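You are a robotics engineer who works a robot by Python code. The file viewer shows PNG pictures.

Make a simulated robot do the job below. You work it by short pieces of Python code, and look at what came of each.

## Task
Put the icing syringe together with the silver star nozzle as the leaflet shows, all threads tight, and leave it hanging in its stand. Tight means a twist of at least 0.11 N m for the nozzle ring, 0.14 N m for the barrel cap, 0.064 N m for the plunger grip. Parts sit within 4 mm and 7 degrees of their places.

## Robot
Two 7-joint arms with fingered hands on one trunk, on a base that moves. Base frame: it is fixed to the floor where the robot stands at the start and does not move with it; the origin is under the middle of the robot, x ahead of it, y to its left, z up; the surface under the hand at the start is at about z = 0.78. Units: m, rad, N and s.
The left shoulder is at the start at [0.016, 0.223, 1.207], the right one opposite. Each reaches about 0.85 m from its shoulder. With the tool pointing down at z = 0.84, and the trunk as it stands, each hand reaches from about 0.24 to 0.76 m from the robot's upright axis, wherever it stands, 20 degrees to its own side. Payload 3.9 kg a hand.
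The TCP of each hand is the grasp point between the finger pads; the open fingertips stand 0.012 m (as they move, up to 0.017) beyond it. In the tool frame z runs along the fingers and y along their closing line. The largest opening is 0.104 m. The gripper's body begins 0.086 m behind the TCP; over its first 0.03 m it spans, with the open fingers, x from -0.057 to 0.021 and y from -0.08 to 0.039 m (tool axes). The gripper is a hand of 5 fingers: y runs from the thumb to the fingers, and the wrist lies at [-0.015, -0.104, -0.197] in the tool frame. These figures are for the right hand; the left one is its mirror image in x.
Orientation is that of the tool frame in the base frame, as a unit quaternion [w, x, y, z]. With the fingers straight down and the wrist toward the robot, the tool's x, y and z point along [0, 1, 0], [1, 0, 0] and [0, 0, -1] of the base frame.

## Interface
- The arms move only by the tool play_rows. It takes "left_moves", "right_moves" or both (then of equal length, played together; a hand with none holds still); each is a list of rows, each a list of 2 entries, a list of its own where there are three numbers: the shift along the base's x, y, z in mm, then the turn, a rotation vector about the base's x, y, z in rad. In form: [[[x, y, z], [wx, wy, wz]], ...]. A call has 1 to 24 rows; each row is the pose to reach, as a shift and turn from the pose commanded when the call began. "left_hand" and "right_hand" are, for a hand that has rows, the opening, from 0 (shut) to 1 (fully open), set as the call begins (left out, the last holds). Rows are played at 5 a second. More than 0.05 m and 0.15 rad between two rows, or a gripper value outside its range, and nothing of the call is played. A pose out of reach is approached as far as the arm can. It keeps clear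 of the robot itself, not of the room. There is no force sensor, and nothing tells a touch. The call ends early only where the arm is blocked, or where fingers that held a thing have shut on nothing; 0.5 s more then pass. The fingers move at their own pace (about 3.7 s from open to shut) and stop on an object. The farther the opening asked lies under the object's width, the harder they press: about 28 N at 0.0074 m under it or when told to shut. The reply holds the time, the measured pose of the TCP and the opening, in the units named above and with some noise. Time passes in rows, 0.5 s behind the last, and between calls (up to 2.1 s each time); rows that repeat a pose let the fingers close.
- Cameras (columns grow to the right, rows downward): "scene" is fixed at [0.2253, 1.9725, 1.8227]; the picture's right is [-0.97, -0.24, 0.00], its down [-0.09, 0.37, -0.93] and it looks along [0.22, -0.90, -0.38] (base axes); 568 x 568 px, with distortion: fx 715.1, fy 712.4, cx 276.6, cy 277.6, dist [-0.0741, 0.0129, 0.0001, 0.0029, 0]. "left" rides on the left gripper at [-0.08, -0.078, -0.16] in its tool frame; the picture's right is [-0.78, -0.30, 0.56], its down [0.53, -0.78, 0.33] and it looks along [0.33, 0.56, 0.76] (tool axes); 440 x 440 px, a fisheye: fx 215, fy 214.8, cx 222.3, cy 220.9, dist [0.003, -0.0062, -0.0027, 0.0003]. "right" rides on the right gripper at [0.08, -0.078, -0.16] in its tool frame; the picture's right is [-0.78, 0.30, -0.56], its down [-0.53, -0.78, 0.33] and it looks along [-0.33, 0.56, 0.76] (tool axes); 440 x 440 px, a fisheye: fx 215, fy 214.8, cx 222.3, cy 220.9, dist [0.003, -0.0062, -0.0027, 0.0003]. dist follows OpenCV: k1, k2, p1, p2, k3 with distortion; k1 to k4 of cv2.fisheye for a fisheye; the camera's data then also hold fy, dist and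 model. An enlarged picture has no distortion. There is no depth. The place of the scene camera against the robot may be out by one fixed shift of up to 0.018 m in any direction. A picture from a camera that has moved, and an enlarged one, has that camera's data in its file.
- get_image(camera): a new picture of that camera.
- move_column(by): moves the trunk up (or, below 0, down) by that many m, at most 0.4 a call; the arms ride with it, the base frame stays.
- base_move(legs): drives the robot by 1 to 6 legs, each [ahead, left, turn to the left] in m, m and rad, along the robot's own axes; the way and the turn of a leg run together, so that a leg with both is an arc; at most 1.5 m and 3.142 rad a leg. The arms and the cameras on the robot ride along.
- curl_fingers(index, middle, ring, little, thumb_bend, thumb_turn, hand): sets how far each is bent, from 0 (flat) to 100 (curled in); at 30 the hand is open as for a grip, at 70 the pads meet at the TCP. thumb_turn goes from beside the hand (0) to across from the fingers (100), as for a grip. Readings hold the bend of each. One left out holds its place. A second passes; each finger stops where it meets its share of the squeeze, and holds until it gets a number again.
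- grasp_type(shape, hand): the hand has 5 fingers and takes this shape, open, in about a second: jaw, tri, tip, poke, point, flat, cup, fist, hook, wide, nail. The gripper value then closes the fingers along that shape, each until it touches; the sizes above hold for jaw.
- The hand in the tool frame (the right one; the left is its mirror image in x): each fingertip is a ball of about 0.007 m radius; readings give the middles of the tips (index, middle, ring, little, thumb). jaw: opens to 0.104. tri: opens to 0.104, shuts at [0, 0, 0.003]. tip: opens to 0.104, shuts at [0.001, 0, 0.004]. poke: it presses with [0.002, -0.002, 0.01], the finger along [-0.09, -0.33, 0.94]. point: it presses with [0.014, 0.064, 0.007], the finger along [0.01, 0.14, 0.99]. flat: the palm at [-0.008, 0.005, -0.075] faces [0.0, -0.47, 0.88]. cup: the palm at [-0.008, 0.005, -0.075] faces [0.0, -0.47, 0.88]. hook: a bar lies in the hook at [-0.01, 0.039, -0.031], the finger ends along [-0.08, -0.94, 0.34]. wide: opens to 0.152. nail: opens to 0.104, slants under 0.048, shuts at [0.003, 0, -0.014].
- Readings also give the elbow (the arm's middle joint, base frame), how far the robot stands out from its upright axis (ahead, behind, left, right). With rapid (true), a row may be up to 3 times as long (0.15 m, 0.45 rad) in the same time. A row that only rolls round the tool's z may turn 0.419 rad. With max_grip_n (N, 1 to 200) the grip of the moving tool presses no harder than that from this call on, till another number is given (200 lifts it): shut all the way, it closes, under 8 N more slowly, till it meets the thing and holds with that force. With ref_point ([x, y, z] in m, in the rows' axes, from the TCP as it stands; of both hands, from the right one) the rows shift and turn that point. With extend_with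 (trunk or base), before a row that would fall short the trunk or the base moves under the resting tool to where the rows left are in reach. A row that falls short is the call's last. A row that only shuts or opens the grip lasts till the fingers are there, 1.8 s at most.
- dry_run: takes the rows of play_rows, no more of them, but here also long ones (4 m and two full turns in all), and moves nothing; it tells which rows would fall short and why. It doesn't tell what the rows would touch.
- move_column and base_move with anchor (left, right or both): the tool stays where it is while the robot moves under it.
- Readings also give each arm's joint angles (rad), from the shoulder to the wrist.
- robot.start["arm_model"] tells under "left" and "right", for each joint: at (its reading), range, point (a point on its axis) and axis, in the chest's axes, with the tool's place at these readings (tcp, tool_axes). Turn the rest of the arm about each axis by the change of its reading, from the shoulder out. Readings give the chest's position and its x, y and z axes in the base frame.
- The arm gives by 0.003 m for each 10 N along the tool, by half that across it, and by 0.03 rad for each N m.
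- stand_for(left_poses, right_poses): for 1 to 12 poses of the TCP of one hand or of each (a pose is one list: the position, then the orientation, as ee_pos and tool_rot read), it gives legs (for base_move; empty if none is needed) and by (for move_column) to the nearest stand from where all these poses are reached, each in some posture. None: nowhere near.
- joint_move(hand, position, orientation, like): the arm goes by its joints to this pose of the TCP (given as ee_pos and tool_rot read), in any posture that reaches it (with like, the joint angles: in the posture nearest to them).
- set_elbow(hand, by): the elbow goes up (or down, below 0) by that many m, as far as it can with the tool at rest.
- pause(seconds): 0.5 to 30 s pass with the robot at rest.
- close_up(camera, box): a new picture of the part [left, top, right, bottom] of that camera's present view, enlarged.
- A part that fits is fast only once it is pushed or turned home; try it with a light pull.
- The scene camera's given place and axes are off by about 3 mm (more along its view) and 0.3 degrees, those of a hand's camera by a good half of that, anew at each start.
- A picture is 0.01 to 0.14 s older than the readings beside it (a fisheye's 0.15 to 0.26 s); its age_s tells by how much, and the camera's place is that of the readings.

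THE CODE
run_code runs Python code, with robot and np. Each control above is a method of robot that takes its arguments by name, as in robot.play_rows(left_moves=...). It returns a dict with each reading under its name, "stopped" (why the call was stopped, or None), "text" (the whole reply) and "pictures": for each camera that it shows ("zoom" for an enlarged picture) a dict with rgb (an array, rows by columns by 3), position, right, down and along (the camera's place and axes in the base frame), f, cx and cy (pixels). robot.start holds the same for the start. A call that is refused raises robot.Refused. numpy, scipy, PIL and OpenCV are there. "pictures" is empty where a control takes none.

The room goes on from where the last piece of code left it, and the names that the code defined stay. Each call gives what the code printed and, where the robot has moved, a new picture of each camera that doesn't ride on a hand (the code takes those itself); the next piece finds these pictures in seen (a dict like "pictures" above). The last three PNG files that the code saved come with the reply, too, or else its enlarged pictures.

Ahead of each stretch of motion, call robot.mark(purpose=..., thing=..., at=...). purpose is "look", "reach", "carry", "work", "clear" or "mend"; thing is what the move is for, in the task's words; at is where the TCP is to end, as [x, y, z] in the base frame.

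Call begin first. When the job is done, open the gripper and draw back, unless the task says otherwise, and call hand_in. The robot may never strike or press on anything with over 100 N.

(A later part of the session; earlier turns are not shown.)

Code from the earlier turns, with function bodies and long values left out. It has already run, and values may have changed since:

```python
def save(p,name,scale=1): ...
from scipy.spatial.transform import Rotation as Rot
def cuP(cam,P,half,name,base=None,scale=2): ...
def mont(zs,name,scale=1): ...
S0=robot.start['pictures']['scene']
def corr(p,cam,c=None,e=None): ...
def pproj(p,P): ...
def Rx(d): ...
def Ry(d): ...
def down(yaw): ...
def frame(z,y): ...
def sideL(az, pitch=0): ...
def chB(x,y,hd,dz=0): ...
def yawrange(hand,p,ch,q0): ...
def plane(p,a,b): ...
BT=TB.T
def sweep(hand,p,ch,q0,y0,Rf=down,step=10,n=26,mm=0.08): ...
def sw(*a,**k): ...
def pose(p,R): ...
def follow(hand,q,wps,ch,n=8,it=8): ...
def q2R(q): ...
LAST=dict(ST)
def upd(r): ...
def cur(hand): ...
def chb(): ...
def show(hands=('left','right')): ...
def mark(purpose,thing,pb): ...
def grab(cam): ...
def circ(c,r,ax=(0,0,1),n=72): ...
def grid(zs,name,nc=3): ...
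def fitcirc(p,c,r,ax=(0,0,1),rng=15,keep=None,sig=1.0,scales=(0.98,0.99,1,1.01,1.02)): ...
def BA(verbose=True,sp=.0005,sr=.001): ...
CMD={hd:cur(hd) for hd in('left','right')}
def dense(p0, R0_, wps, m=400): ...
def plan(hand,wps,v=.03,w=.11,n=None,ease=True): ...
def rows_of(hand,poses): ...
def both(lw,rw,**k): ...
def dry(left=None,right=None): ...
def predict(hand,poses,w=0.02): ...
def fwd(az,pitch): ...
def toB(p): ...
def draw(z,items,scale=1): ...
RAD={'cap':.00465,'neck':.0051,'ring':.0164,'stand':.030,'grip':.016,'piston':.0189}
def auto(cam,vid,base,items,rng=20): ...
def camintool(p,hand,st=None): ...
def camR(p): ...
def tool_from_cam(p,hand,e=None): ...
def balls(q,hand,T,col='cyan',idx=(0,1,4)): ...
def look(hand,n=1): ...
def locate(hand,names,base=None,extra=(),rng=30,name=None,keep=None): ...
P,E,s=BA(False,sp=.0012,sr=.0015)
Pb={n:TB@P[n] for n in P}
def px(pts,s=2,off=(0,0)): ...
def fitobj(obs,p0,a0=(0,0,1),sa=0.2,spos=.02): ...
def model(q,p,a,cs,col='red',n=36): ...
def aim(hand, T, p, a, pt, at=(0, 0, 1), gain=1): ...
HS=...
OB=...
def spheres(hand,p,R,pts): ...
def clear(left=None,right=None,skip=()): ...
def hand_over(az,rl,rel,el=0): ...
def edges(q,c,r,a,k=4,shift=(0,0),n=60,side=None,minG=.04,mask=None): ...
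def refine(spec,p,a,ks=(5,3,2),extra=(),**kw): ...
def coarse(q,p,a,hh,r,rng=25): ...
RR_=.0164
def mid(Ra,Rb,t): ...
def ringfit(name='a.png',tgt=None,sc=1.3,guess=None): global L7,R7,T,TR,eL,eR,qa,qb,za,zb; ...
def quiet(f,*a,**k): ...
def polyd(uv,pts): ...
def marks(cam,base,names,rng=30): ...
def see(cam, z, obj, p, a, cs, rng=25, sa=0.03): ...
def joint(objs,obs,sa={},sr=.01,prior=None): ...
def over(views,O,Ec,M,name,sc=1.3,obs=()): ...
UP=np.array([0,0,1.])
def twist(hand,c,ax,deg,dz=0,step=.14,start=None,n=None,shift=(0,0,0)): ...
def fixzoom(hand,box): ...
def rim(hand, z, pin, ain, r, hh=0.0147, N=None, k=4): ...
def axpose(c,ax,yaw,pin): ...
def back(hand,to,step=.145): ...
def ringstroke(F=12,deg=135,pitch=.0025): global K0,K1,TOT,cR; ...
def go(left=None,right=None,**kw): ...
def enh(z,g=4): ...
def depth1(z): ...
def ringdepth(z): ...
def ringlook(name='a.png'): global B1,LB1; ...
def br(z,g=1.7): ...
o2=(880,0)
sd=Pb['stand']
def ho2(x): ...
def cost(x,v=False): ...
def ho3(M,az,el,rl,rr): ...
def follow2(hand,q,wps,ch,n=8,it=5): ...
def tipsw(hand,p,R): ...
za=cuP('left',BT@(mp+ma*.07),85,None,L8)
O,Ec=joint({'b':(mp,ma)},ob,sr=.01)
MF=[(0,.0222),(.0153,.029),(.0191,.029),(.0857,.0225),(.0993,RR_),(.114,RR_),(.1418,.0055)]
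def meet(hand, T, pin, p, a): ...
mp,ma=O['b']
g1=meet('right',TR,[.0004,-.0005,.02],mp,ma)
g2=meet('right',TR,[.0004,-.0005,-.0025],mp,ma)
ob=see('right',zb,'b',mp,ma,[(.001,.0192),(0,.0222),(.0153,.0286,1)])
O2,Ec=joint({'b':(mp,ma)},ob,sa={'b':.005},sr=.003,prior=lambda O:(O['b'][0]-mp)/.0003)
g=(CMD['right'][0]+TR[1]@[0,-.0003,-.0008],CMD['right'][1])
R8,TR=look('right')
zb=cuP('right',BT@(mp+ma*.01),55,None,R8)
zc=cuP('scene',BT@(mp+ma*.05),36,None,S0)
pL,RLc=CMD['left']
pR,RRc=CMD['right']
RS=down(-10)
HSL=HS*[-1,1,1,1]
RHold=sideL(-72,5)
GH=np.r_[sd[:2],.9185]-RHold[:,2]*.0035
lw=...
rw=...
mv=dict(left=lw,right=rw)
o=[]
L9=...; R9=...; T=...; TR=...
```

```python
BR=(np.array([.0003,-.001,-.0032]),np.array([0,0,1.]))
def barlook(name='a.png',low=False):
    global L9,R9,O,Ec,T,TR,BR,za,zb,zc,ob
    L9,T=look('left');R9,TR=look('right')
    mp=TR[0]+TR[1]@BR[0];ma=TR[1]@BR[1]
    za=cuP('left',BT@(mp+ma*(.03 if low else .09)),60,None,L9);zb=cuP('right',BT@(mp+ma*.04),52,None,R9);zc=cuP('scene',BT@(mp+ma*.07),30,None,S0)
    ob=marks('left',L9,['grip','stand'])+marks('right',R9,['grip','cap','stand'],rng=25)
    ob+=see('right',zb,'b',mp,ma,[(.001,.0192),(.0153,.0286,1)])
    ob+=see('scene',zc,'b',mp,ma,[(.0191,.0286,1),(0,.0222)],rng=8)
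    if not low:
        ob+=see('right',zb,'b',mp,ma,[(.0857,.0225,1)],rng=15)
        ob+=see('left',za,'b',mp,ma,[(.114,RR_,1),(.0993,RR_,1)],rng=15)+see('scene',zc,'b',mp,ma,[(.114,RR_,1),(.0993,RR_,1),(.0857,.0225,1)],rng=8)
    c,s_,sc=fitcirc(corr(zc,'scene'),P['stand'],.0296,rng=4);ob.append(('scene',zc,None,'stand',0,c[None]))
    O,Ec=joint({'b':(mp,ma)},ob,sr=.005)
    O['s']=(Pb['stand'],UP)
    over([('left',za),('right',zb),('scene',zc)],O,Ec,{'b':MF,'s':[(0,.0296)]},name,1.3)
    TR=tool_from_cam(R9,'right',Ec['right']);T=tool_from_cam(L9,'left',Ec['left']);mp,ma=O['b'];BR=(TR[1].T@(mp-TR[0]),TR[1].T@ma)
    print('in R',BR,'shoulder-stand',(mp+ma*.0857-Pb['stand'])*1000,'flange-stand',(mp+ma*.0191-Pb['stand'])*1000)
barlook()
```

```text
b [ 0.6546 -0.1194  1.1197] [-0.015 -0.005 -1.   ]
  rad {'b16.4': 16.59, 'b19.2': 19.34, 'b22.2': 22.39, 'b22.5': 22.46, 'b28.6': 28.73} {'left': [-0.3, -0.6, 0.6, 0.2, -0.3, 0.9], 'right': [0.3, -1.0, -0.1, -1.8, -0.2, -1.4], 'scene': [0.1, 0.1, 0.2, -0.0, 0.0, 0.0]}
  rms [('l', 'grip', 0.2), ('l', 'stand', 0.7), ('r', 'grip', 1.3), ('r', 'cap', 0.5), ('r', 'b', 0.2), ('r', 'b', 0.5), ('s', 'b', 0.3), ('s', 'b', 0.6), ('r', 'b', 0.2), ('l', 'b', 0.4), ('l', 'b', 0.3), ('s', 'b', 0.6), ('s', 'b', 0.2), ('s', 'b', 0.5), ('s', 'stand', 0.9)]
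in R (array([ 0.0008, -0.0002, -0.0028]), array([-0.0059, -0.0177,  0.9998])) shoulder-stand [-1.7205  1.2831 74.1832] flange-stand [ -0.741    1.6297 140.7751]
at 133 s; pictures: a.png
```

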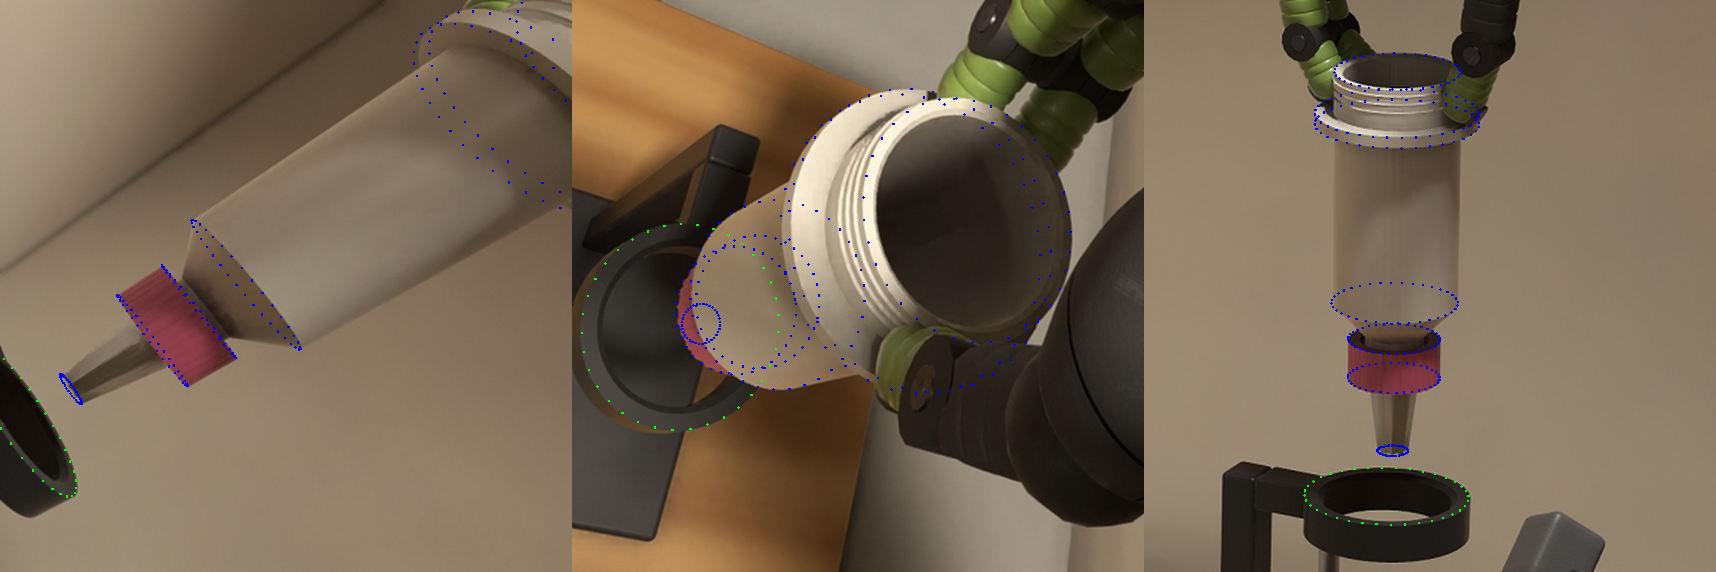

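```python
mp,ma=O['b'];sh=mp+ma*.0857
g1=aim('right',TR,sh,-ma,sd+[0,0,.055]);g2=aim('right',TR,sh,-ma,sd+[0,0,.005])
go(right=plan('right',[g1,g2],v=.015))
def barlook2(name='a.png',shoulder=True):
    global L9,R9,O,Ec,T,TR,BR,za,zb,zc,ob
    L9,T=look('left');R9,TR=look('right')
    mp=TR[0]+TR[1]@BR[0];ma=TR[1]@BR[1]
    za=cuP('left',BT@(mp+ma*.06),70,None,L9);zb=cuP('right',BT@(mp+ma*.03),56,None,R9);zc=cuP('scene',BT@(mp+ma*.05),24,None,S0)
    ob=marks('left',L9,['grip','stand'])+marks('right',R9,['grip','cap'],rng=25)
    ob+=see('right',zb,'b',mp,ma,[(.001,.0193),(.0153,.0287,1)])
    ob+=see('scene',zc,'b',mp,ma,[(.0191,.0287,1),(0,.0223)],rng=10)
    if shoulder:
        ob+=see('scene',zc,'b',mp,ma,[(.0857,.0225,1)],rng=10)+see('left',za,'b',mp,ma,[(.0857,.0225,1)],rng=10)
        for o in see('right',zb,'s',sd,UP,[(0,.0296,1),(-.014,.0296,1)],rng=12): ob.append(o)
    c,s_,sc=fitcirc(corr(zc,'scene'),P['stand'],.0296,rng=2);ob.append(('scene',zc,None,'stand',0,c[None]))
    O,Ec=joint({'b':(mp,ma),'s':(sd,UP)},ob,sr=.005,sa={'s':.002},prior=lambda O:(O['s'][0]-sd)/.0001)
    over([('left',za),('right',zb),('scene',zc)],O,Ec,{'b':MF,'s':[(0,.0296)]},name,1.3)
    TR=tool_from_cam(R9,'right',Ec['right']);T=tool_from_cam(L9,'left',Ec['left']);mp,ma=O['b'];BR=(TR[1].T@(mp-TR[0]),TR[1].T@ma)
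    print('in R',BR,'shoulder-stand',(mp+ma*.0857-sd)*1000,'flange-stand',(mp+ma*.0191-sd)*1000)
barlook2()
```

```text
r m-c [-1.2  0.7  1.2] [-2.7 -3.5 -4.7] w 0.0341 el [ 0.32 -0.3   1.16] [2.094, -2.094]
b [ 0.657  -0.1238  1.0458] [-0.003  0.003 -1.   ]
s [ 0.6547 -0.1211  0.9598] [0. 0. 1.]
  rad {'b19.3': 19.75, 'b22.3': 22.41, 'b22.5': 23.23, 'b28.7': 29.38, 's29.6': 29.94} {'left': [1.1, -1.9, -0.8, -0.2, -0.2, 6.9], 'right': [0.9, -1.4, 1.2, -4.2, -1.3, -1.0], 'scene': [-0.0, 3.6, 0.1, -0.0, -0.0, 0.0]}
  rms [('l', 'grip', 0.3), ('l', 'stand', 10.8), ('r', 'grip', 5.7), ('r', 'cap', 4.4), ('r', 'b', 0.5), ('r', 'b', 0.5), ('s', 'b', 0.6), ('s', 'b', 0.4), ('s', 'b', 0.7), ('l', 'b', 0.8), ('r', 's', 0.3), ('r', 's', 0.3), ('s', 'stand', 17.7)]
in R (array([-0.0012,  0.0017,  0.0017]), array([-0.0051, -0.018 ,  0.9998])) shoulder-stand [ 1.7061 -2.3875  0.2263] flange-stand [ 1.8995 -2.6072 66.8256]
at 135 s; pictures: scene, a.png
```

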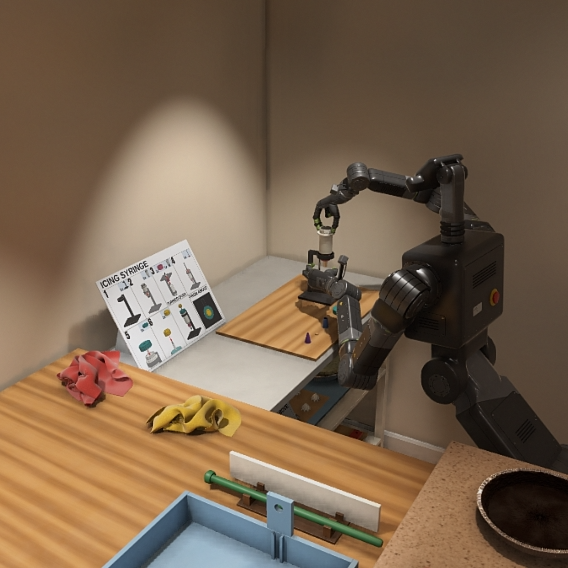

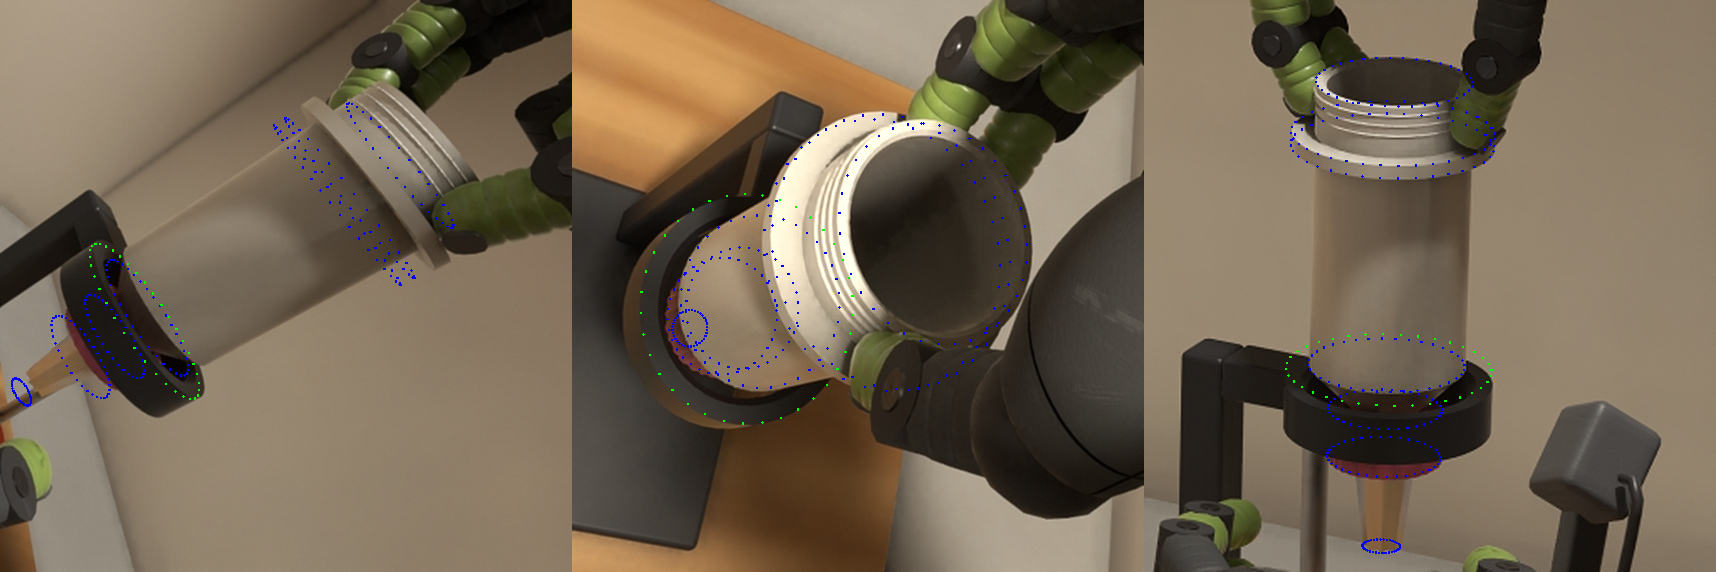

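```python
BR=(np.array([.0008,-.0002,-.0028]),np.array([-0.0059,-0.0177,0.9998]))
TR=tool_from_cam(R9,'right');mp=TR[0]+TR[1]@BR[0];ma=TR[1]@BR[1]
ob2=[o for o in ob if not(o[0]=='left' and o[2]=='b')]+[('left',za,'b',None,.0225,px([(135,241),(290,131),(205,360),(400,259)],1.3)),('left',za,'b',.0857,.0225,px([(123,251),(140,295),(170,342),(194,364)],1.3))]
O,Ec=joint({'b':(mp,ma),'s':(sd,UP)},ob2,sr=.005,sa={'s':.002},prior=lambda O:(O['s'][0]-sd)/.0001)
over([('left',za),('right',zb),('scene',zc)],O,Ec,{'b':MF,'s':[(0,.0296)]},'a.png',1.3)
TR=tool_from_cam(R9,'right',Ec['right']);T=tool_from_cam(L9,'left',Ec['left']);mp,ma=O['b'];BR=(TR[1].T@(mp-TR[0]),TR[1].T@ma)
print('in R',BR,'shoulder-stand',(mp+ma*.0857-sd)*1000,'flange-stand',(mp+ma*.0191-sd)*1000)
```

```text
b [ 0.6558 -0.1214  1.0511] [-0.001  0.001 -1.   ]
s [ 0.6551 -0.1211  0.9598] [ 0. -0.  1.]
  rad {'b19.3': 19.41, 'b22.3': 22.42, 'b22.5': 22.63, 'b28.7': 28.88, 's29.6': 29.94} {'left': [-0.2, -0.4, 0.4, 0.8, 0.1, 1.0], 'right': [1.1, -2.3, -0.5, -3.7, -0.0, -1.7], 'scene': [-0.0, -0.5, 0.0, 0.0, -0.0, -0.0]}
  rms [('l', 'grip', 0.1), ('l', 'stand', 0.4), ('r', 'grip', 3.4), ('r', 'cap', 1.6), ('r', 'b', 0.3), ('r', 'b', 0.4), ('s', 'b', 0.3), ('s', 'b', 0.4), ('s', 'b', 0.5), ('r', 's', 0.3), ('r', 's', 0.2), ('s', 'stand', 3.0), ('l', 'b', 3.0), ('l', 'b', 1.2)]
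in R (array([ 0.0004,  0.0002, -0.0017]), array([-0.0061, -0.0163,  0.9998])) shoulder-stand [ 0.6416 -0.1458  5.5246] flange-stand [ 0.6932 -0.1855 72.1246]
at 135 s; pictures: a.png
```

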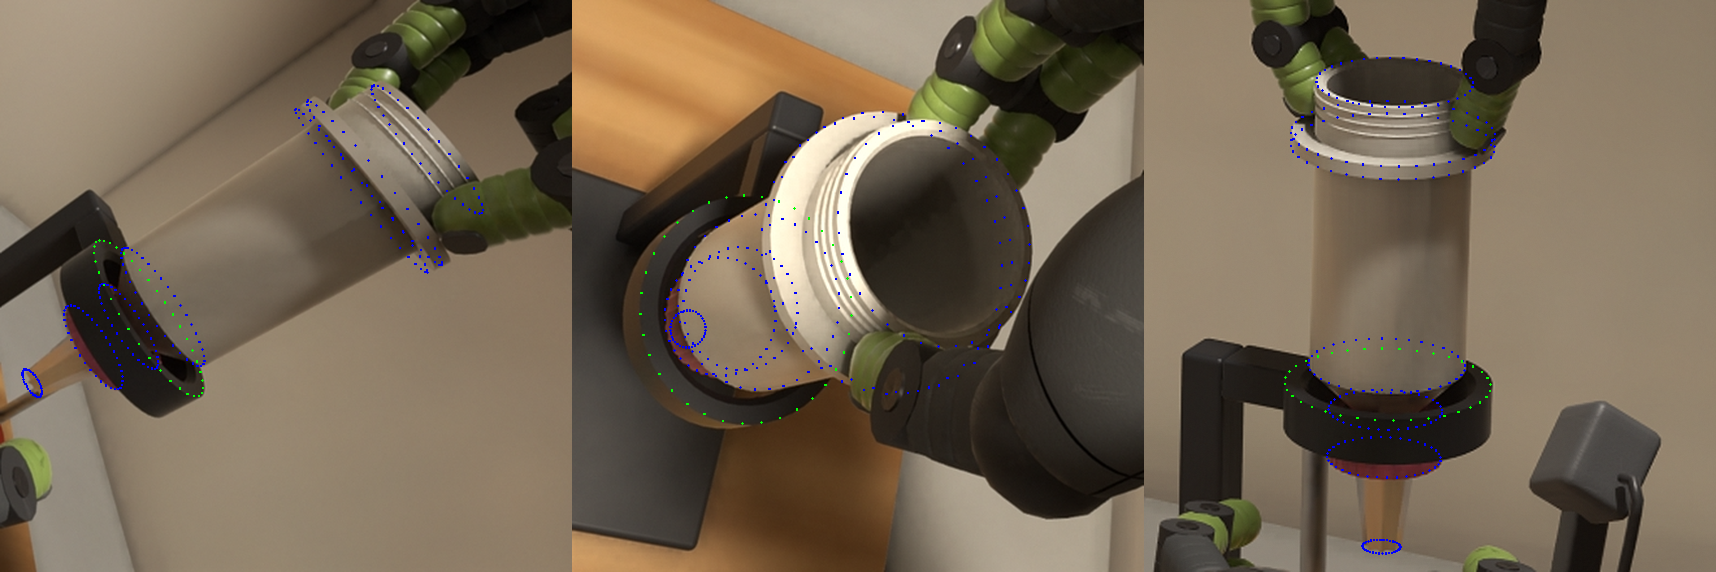

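```python
p0=CMD['right'][0];SB=[300,215,360,275]
Sb0=robot.close_up(camera='scene',box=SB)['pictures']['zoom']
go(right=plan('right',[(p0+[-.0004,.0001,-.004],None),(p0+[-.0004,.0001,-.016],None)],v=.004))
Sb1=robot.close_up(camera='scene',box=SB)['pictures']['zoom']
if cur('right')[0][2]-CMD['right'][0][2]<.0035:
    go(right=plan('right',[(p0+[-.0005,.0001,-.0722],None)],v=.008))
Sb2=robot.close_up(camera='scene',box=SB)['pictures']['zoom']
L9,T=look('left');za=cuP('left',BT@(sd+[0,0,-.015]),70,None,L9)
mont([Sb0,Sb2,za],'a.png',1.1);show(['right'])
```

```text
r m-c [-0.9  1.8  0.6] [-2.7 -3.5 -4.7] w 0.034 el [ 0.32 -0.31  1.16] [2.094, -2.094]
r m-c [-0.1  0.2  1.9] [-2.7 -3.5 -4.7] w 0.034 el [ 0.32 -0.31  1.13] [2.269, -2.269]
t 138.6 stopped None base [0.1553, 0.1305, -0.458] chest [0.1117 0.1693 1.1048]
right p [ 0.655  -0.1226  0.9755] z [ 0.018  0.002 -1.   ] y [ 0.984 -0.178  0.018] w 0.034 elbow [ 0.315 -0.311  1.131]
   q [1.791, 0.792, -1.511, 1.721, 1.129, -1.307, 0.988] bend [56.0, 57.0, 100.0, 100.0, 55.0, 100.0]
   tips [[9.2, 25.9, 5.0], [-8.9, 23.9, 3.6], [-25.1, -4.0, -64.6], [-36.9, -5.3, -71.5], [-0.5, -27.0, 2.5]]
at 139 s; pictures: scene, a.png
```

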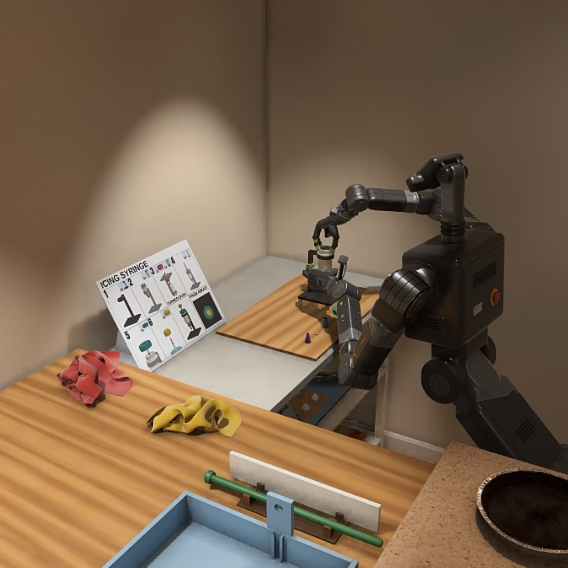

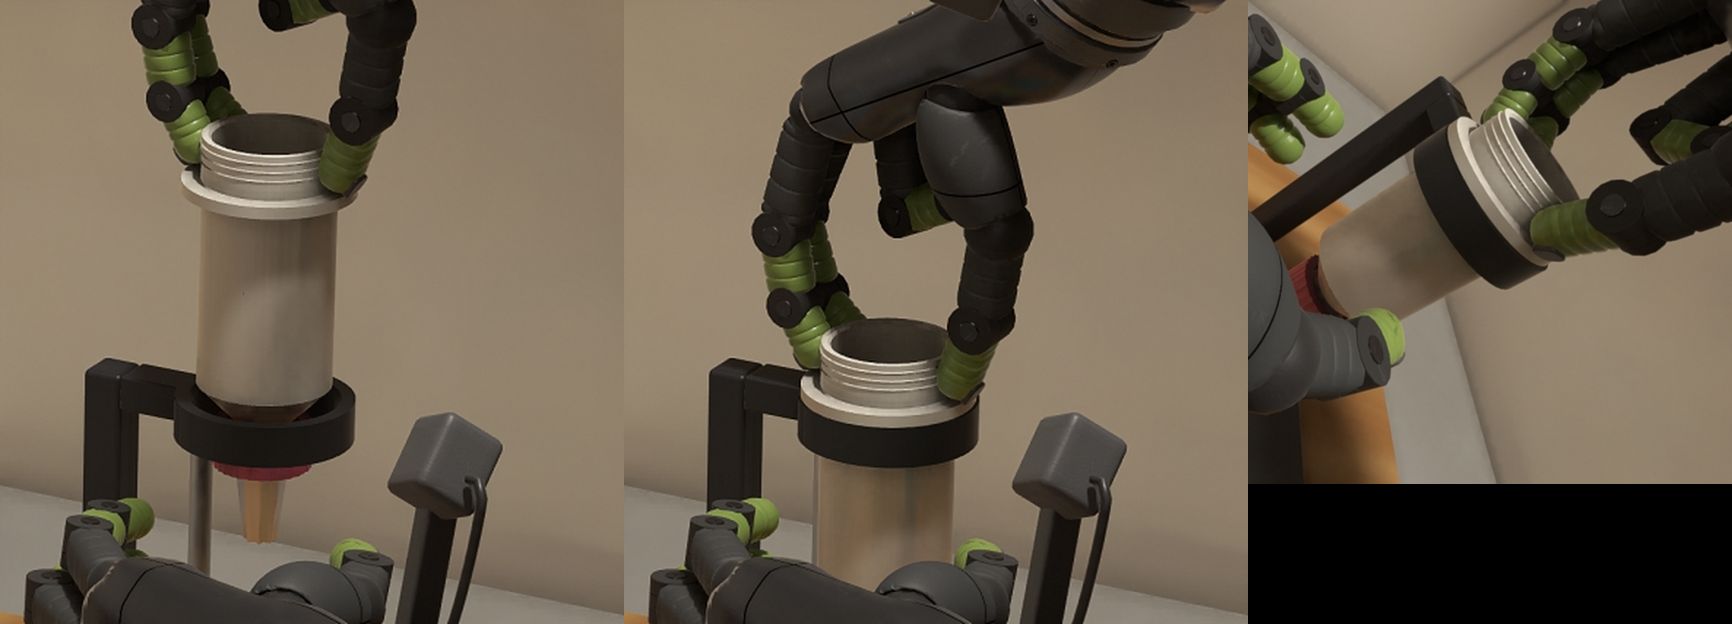

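```python
p0,R0c=CMD['right'];rt=Pb['rodtip'];print(rt,Pb['piston'])
RP=down(-15)
mv=plan('right',[(p0+[0,0,.055],R0c),(np.r_[rt[:2],1.03],RP),(np.r_[rt[:2],.955],RP)],v=.02)
OB['hung']=(sd[0],sd[1],.029,.96,.979)
clear(right=mv+[(np.r_[rt[:2],.906],RP)]);predict('right',mv,0)
if dry(right=mv+[(np.r_[rt[:2],.906],RP)]):
    mark('clear','barrel',p0+[0,0,.04])
    go(right=[CMD['right']],right_hand=.56)
    mark('reach','plunger',np.r_[rt[:2],.906])
    go(right=mv)
    upd(robot.grasp_type(shape='tip',hand='right'));show(['right'])
    R10,TR=look('right');L10,T=look('left');mont([L10,R10],'a.png',1.5)
```

```text
[ 0.7289 -0.2235  0.9198] [ 0.7292 -0.2235  0.8064]
{'r:wall': (44, 11, 0), 'r:stand': (43, 3, 0), 'r:post': (41, 3, 0), 'r:plunger': (23, 10, 13), 'r:hung': (26, 3, 0)}
   right n 14 err/margin/travel [0.   0.65 0.94] q [ 1.62  0.72 -1.47  1.25  1.11 -1.1   0.7 ]
right n 13 err 0.0 margin 0.66 elbow min [ 0.315 -0.311  1.119] end [ 0.335 -0.295  1.119] wrist min [ 0.547 -0.211  1.152] end [ 0.624 -0.211  1.152] q [ 1.74  0.72 -1.51  1.23  1.19 -1.16  0.67]
dry: ['every row is in reach']
r m-c [-1.6  1.8  1.1] [-2.7 -3.5 -4.7] w 0.0582 el [ 0.31 -0.31  1.13] [2.269, -2.269]
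r m-c [-0.9  0.6  0.3] [ 0.  -0.  -3.5] w 0.0582 el [ 0.34 -0.3   1.12] [1.396, -1.222]
t 144.3 stopped None base [0.1553, 0.1305, -0.458] chest [0.1103 0.1706 1.1078]
right p [ 0.7281 -0.2226  0.9556] z [ 0.001 -0.001 -1.   ] y [ 0.965 -0.261  0.002] w 0.0988 elbow [ 0.335 -0.295  1.117]
   q [1.717, 0.717, -1.482, 1.25, 1.166, -1.173, 0.688] bend [30.0, 90.0, 95.0, 96.0, 33.0, 97.0]
   tips [[1.3, 58.4, 3.1], [-8.9, -3.8, -41.3], [-25.0, -7.2, -56.0], [-36.7, -9.0, -61.2], [-0.3, -58.7, 1.4]]
at 144 s; pictures: scene, a.png
```

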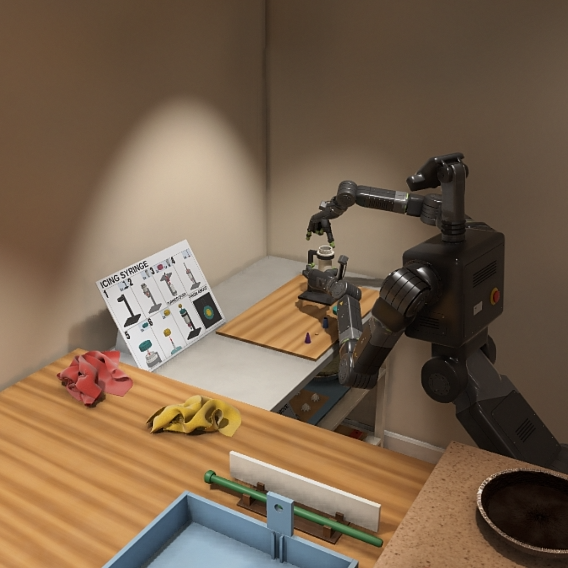

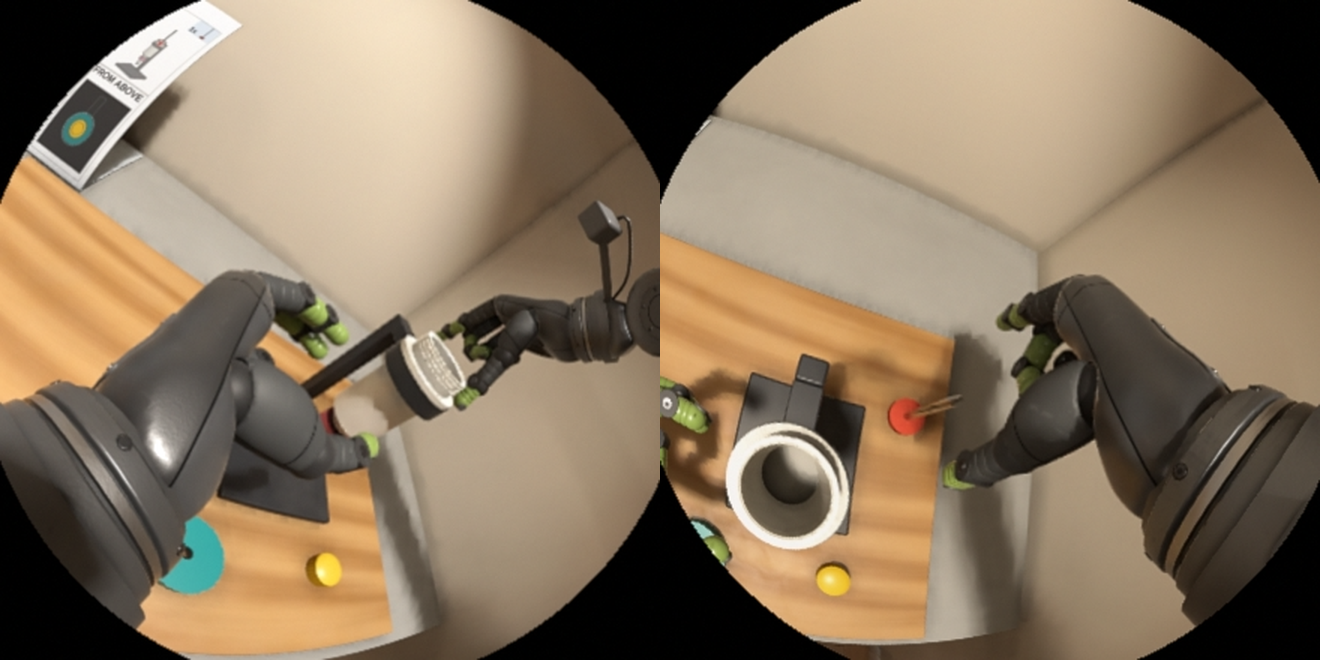

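```python
RAD['piston']=.0187
zb=cuP('right',(P['rodtip']+P['piston'])/2+[0,0,.01],32,None,R10);zb2=cuP('right',BT@(sd+[0,0,.019]),50,None,R10)
R10,eR,TR=locate('right',['grip','piston'],R10)
q=toB(corr(zb,'right',e=eR));q2=toB(corr(zb2,'right',e=eR))
mont([draw(zb,[(pproj(q,Pb['rodtip']),'lime')]+model(q,Pb['piston'],UP,[(0,.0187)],'lime'),2),draw(zb2,model(q2,sd+[0,0,.0191],-UP,[(0,.0223),(.001,.0193),(.0153,.0288)],'blue')+[(pproj(q2,Pb[n]),'red') for n in('post1','post2')],2)],'a.png')
print(TR[0]-CMD['right'][0],TR[1].T@(Pb['rodtip']-TR[0])*1000)
```

```text
grip [7.9 0.1] 1.004 0.51 ;  piston [7.  1.6] 1.006 0.41 ;
  e [-1.  -0.4 -0.4 -0.2 -0.3  1.5] res [-0.3 -0.1  0.2  0. ]
[-0.0001  0.0031  0.002 ] [-3.0276  0.8275 37.2448]
at 144 s; pictures: a.png
```

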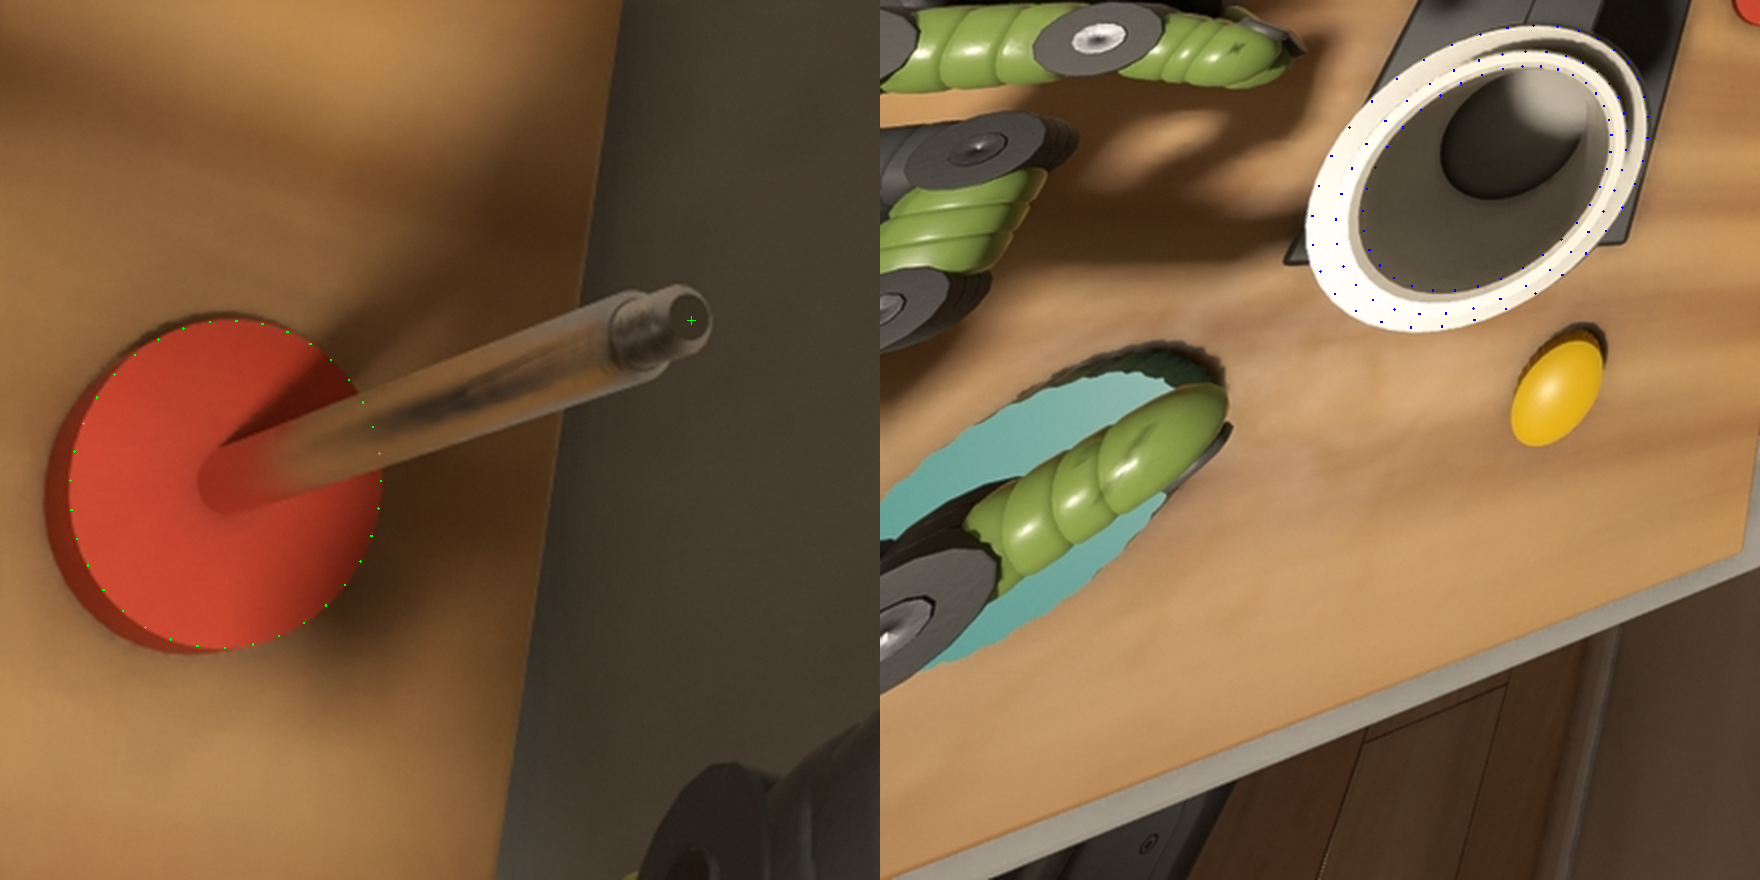

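```python
mo=sd+[0,0,.0191]
ob=marks('right',R10,['grip','piston'])+[('right',zb,None,'rodtip',0,px([686.5,317]))]+see('right',zb2,'b',mo,-UP,[(.0153,.0288),(.001,.0193)])
O,Ec=joint({'b':(mo,-UP)},ob,sr=.004,sa={'b':.003},prior=lambda O:(O['b'][0]-mo)/.0003)
TR=tool_from_cam(R10,'right',Ec['right']);rr=TR[1].T@(Pb['rodtip']-TR[0]);print(TR[0]-CMD['right'][0],rr*1000)
q2=toB(corr(zb2,'right',e=Ec['right']));fl=px([(1440,155),(1455,190),(1500,199),(1550,180),(1580,145),(1462,103)],off=o2)
print(min((round(float(np.abs(polyd(pproj(q2,circ(O['b'][0]-UP*d,.0193,UP,90)),fl)).mean()),2),round(d,4)) for d in np.arange(.06,.1,.0005)))
```

```text
b [ 0.6548 -0.1211  0.9791] [-0.001  0.001 -1.   ]
  rad {'b19.3': 19.3, 'b28.8': 29.0} {'right': [-0.2, 0.0, -0.2, 0.1, -2.0, 3.9]}
  rms [('r', 'grip', 0.1), ('r', 'piston', 0.6), ('r', 'rodtip', 0.6), ('r', 'b', 0.1), ('r', 'b', 0.1)]
[-0.0003  0.0026  0.002 ] [-2.5814  0.8506 37.1986]
(0.29, np.float64(0.0825))
at 144 s; pictures: 467_zoom.png, 468_zoom.png
```

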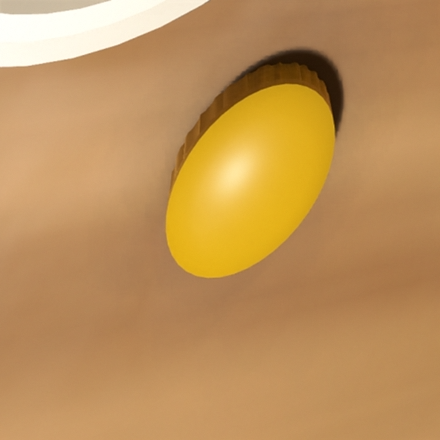

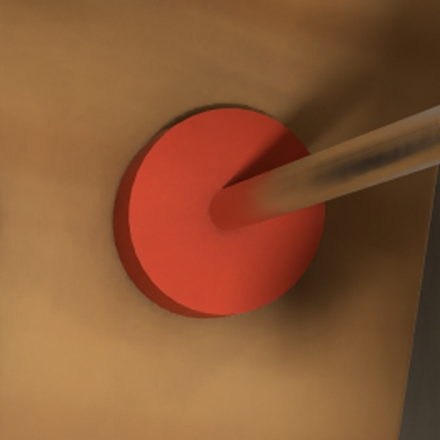

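```python
tgt=CMD['right'][0]+TR[1]@(rr-[.0012,-.0003,-.012])
go(right=plan('right',[(np.r_[tgt[:2],tgt[2]+.03],None),(tgt,None)],n=12),right_hand=.18);show(['right'])
R10,TR=look('right')
zb=cuP('right',P['rodtip']+[0,0,-.015],32,None,R10);zb2=cuP('right',BT@(sd+[0,0,.019]),50,None,R10)
R10,eR,TR=locate('right',['grip','piston'],R10)
q=toB(corr(zb,'right',e=eR))
mont([draw(zb,[(pproj(q,Pb['rodtip']),'lime')]+balls(q,'right',TR,idx=(0,4)),2),R10],'a.png')
print(TR[0]-CMD['right'][0],TR[1].T@(Pb['rodtip']-TR[0])*1000)
```

```text
r m-c [-0.3  0.   1.6] [ 0.  -2.8 -3.5] w 0.0172 el [ 0.33 -0.3   1.1 ] [1.396, -1.222]
t 147.2 stopped None base [0.1553, 0.1305, -0.458] chest [0.1102 0.1695 1.1067]
right p [ 0.7289 -0.2273  0.9074] z [ 0.003  0.    -1.   ] y [ 0.965 -0.262  0.003] w 0.0172 elbow [ 0.33  -0.299  1.101]
   q [1.653, 0.73, -1.524, 1.255, 1.133, -1.08, 0.721] bend [62.0, 93.0, 95.0, 96.0, 64.0, 100.0]
   tips [[0.3, 16.9, 3.4], [-8.5, -4.1, -47.6], [-25.1, -6.5, -55.0], [-36.8, -8.2, -61.4], [-0.4, -18.5, 4.3]]
  grip [2.8 2.6] 1.003 0.51 ;  piston [2.4 8. ] 1.006 0.38 ;
  e [-0.2 -1.3 -0.6  0.3 -0.2  0.3] res [-0.1  0.1  0.  -0.2]
[0.     0.0017 0.0033] [  1.9469  -0.8129 -10.6764]
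at 147 s; pictures: scene, a.png
```

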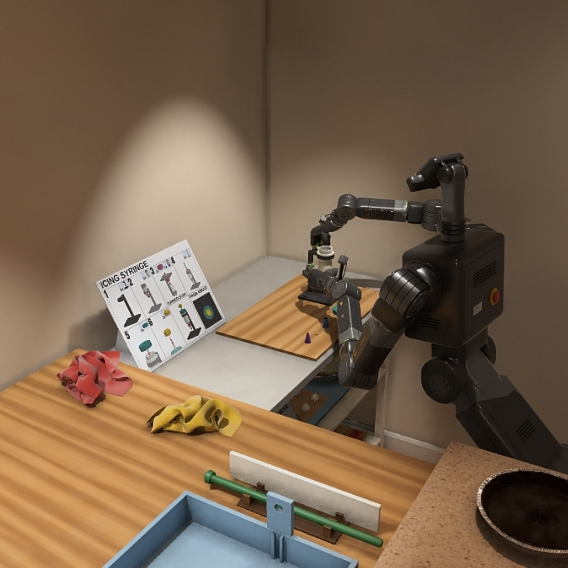

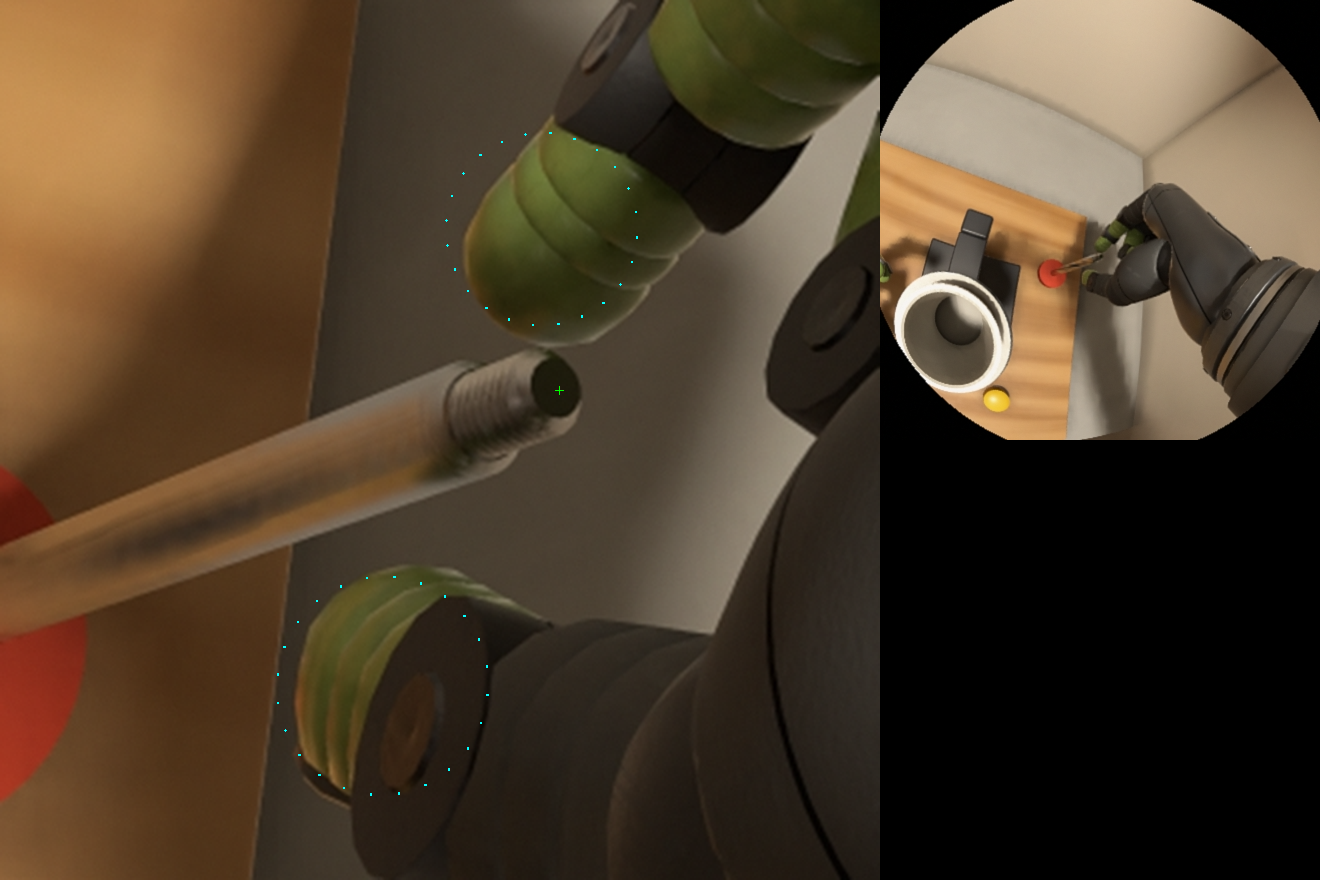

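```python
g=(CMD['right'][0]+TR[1]@[.0014,0,.0015],CMD['right'][1])
go(right=[g]*2)
go(right=[g],right_hand=0,max_grip_n=12);show(['right'])
R10,TR=look('right')
zb2=cuP('right',P['rodtip']+[0,0,-.015],32,None,R10);zb3=cuP('right',P['rodtip']+[0,0,-.05],45,None,R10)
R10,eR,TR=locate('right',['grip','piston'],R10)
mont([draw(zb2,[(pproj(toB(corr(zb2,'right',e=eR)),Pb['rodtip']),'lime')]),zb3,cuP('scene',P['rodtip'],20,None,S0)],'a.png',1.1)
```

```text
r m-c [ 0.8  1.2 -0.6] [ 0.  -2.8 -3.5] w 0.0172 el [ 0.33 -0.3   1.1 ] [1.396, -1.222]
r m-c [ 0.7  1.4 -0.8] [-1.3 -4.3 -3.5] w 0.0038 el [ 0.33 -0.3   1.1 ] [1.396, -1.222]
t 149.5 stopped None base [0.1553, 0.1305, -0.458] chest [0.1102 0.1695 1.1067]
right p [ 0.7303 -0.2246  0.9035] z [ 0.004 -0.001 -1.   ] y [ 0.965 -0.262  0.004] w 0.0038 elbow [ 0.333 -0.296  1.096]
   q [1.651, 0.728, -1.524, 1.255, 1.129, -1.08, 0.724] bend [68.0, 97.0, 98.0, 99.0, 68.0, 100.0]
   tips [[3.0, 7.8, 3.9], [-8.5, -4.2, -53.8], [-25.3, -6.3, -60.7], [-35.9, -7.6, -65.7], [-1.2, -9.4, 1.8]]
  grip [-0.8  6.1] 1.012 0.51 ;  piston [-9.8 17.4] 1.016 0.38 ;
  e [ 1.6 -3.2 -1.6 -0.3  1.5  1.8] res [-0.7 -0.   0.6 -0.1]
at 150 s; pictures: scene, a.png
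```

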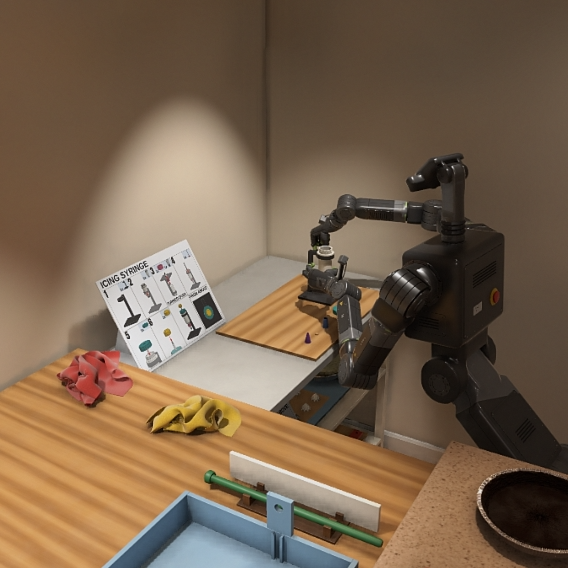

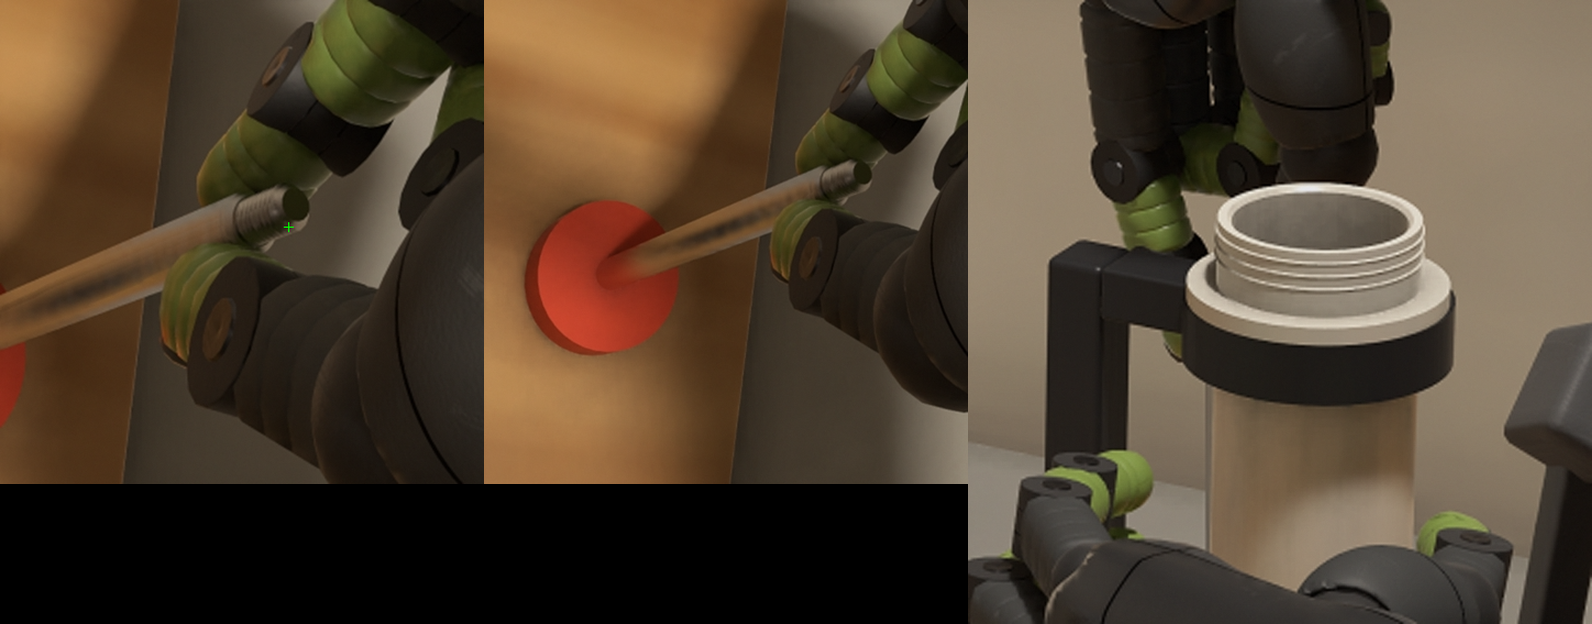

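```python
mark('carry','plunger',np.r_[sd[:2],1.008])
PBOX=[150,210,250,310]
Z0=fixzoom('right',PBOX)
p0,R0c=CMD['right']
go(right=plan('right',[(p0+[0,0,.012],None)],v=.004,ease=False));print((np.array(LAST['right_fingertips'])[[0,4]]*1000).round(1).tolist())
Z1=fixzoom('right',PBOX);mont([Z0,Z1],'a.png',1.3)
mv=plan('right',[(p0+[0,0,.21],R0c),(np.r_[.71,-.195,1.135],down(-10)),(np.r_[sd[:2],1.135],down(-10)),(np.r_[sd[:2],1.103],down(-10))],v=.02)
clear(right=mv);dry(right=mv);print([(round(np.linalg.norm(p[:2]-sd[:2])*1000),round((p[2]-.113-.979)*1000)) for p,R in mv])
```

```text
r m-c [-1.6  0.4  0.2] [-1.3 -4.3 -3.5] w 0.0037 el [ 0.33 -0.3   1.1 ] [1.396, -1.222]
[[1.6, 7.9, 4.3], [0.7, -8.7, 2.0]]
{'r:wall': (59, 11, 0), 'r:stand': (54, 9, 0), 'r:plunger': (39, 10, 0), 'r:hung': (52, 9, 0)}
   right n 20 err/margin/travel [0.    0.457 1.286] q [ 1.96  0.69 -1.37  1.52  1.29 -1.53  0.81]
dry: ['every row is in reach']
[(129, -167), (129, -152), (128, -133), (128, -114), (128, -96), (127, -77), (126, -59), (125, -40), (124, -21), (122, -3), (118, 15), (111, 32), (94, 39), (75, 42), (57, 43), (38, 43), (20, 39), (5, 29), (0, 17), (0, 11)]
at 151 s; pictures: scene, a.png
```

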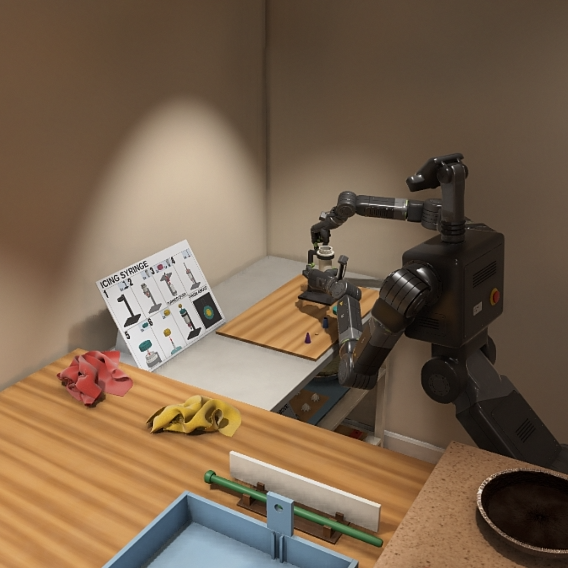

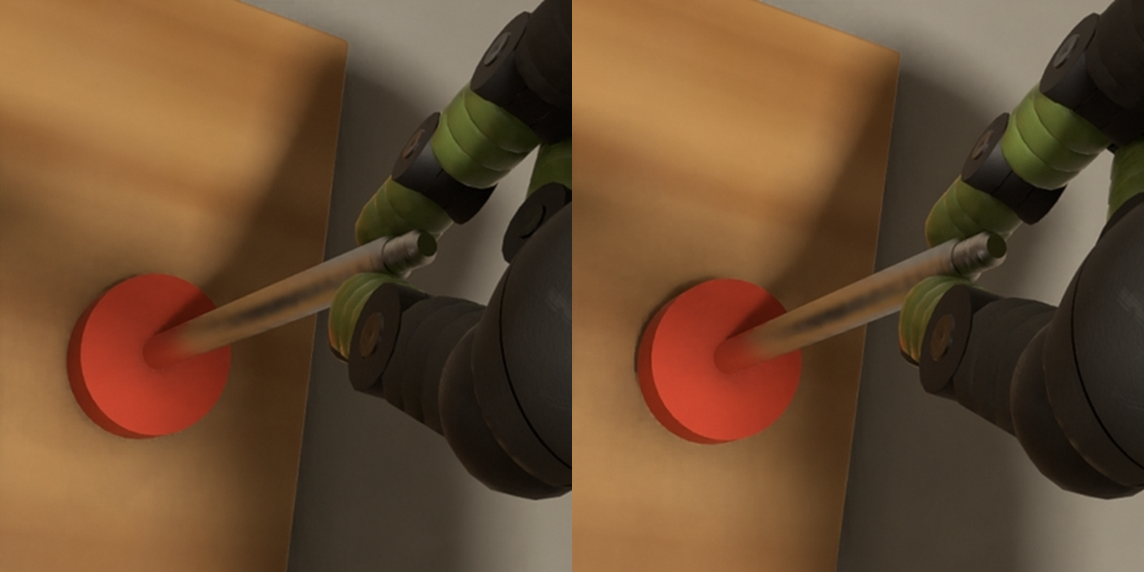

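```python
OB.pop('plunger')
go(right=mv);print((np.array(LAST['right_fingertips'])[[0,4]]*1000).round(1).tolist())
L9,T=look('left');R9,TR=look('right')
pt=TR[0]+TR[1]@[0,-.002,.101]
za=cuP('left',BT@(pt+[0,0,-.01]),50,None,L9);zb=cuP('right',BT@(pt+[0,0,.025]),48,None,R9);zc=cuP('scene',BT@(pt+[0,0,.035]),30,None,S0)
mont([za,zb],'a.png',2);save(zc,'b.png',2)
```

```text
r m-c [-0.8  1.5  0.9] [-1.  -7.1 -0.3] w 0.0023 el [ 0.32 -0.29  1.19] [1.92, -1.92]
[[0.5, 6.7, 3.6], [-0.1, -9.3, 3.1]]
at 155 s; pictures: scene, a.png, b.png
```

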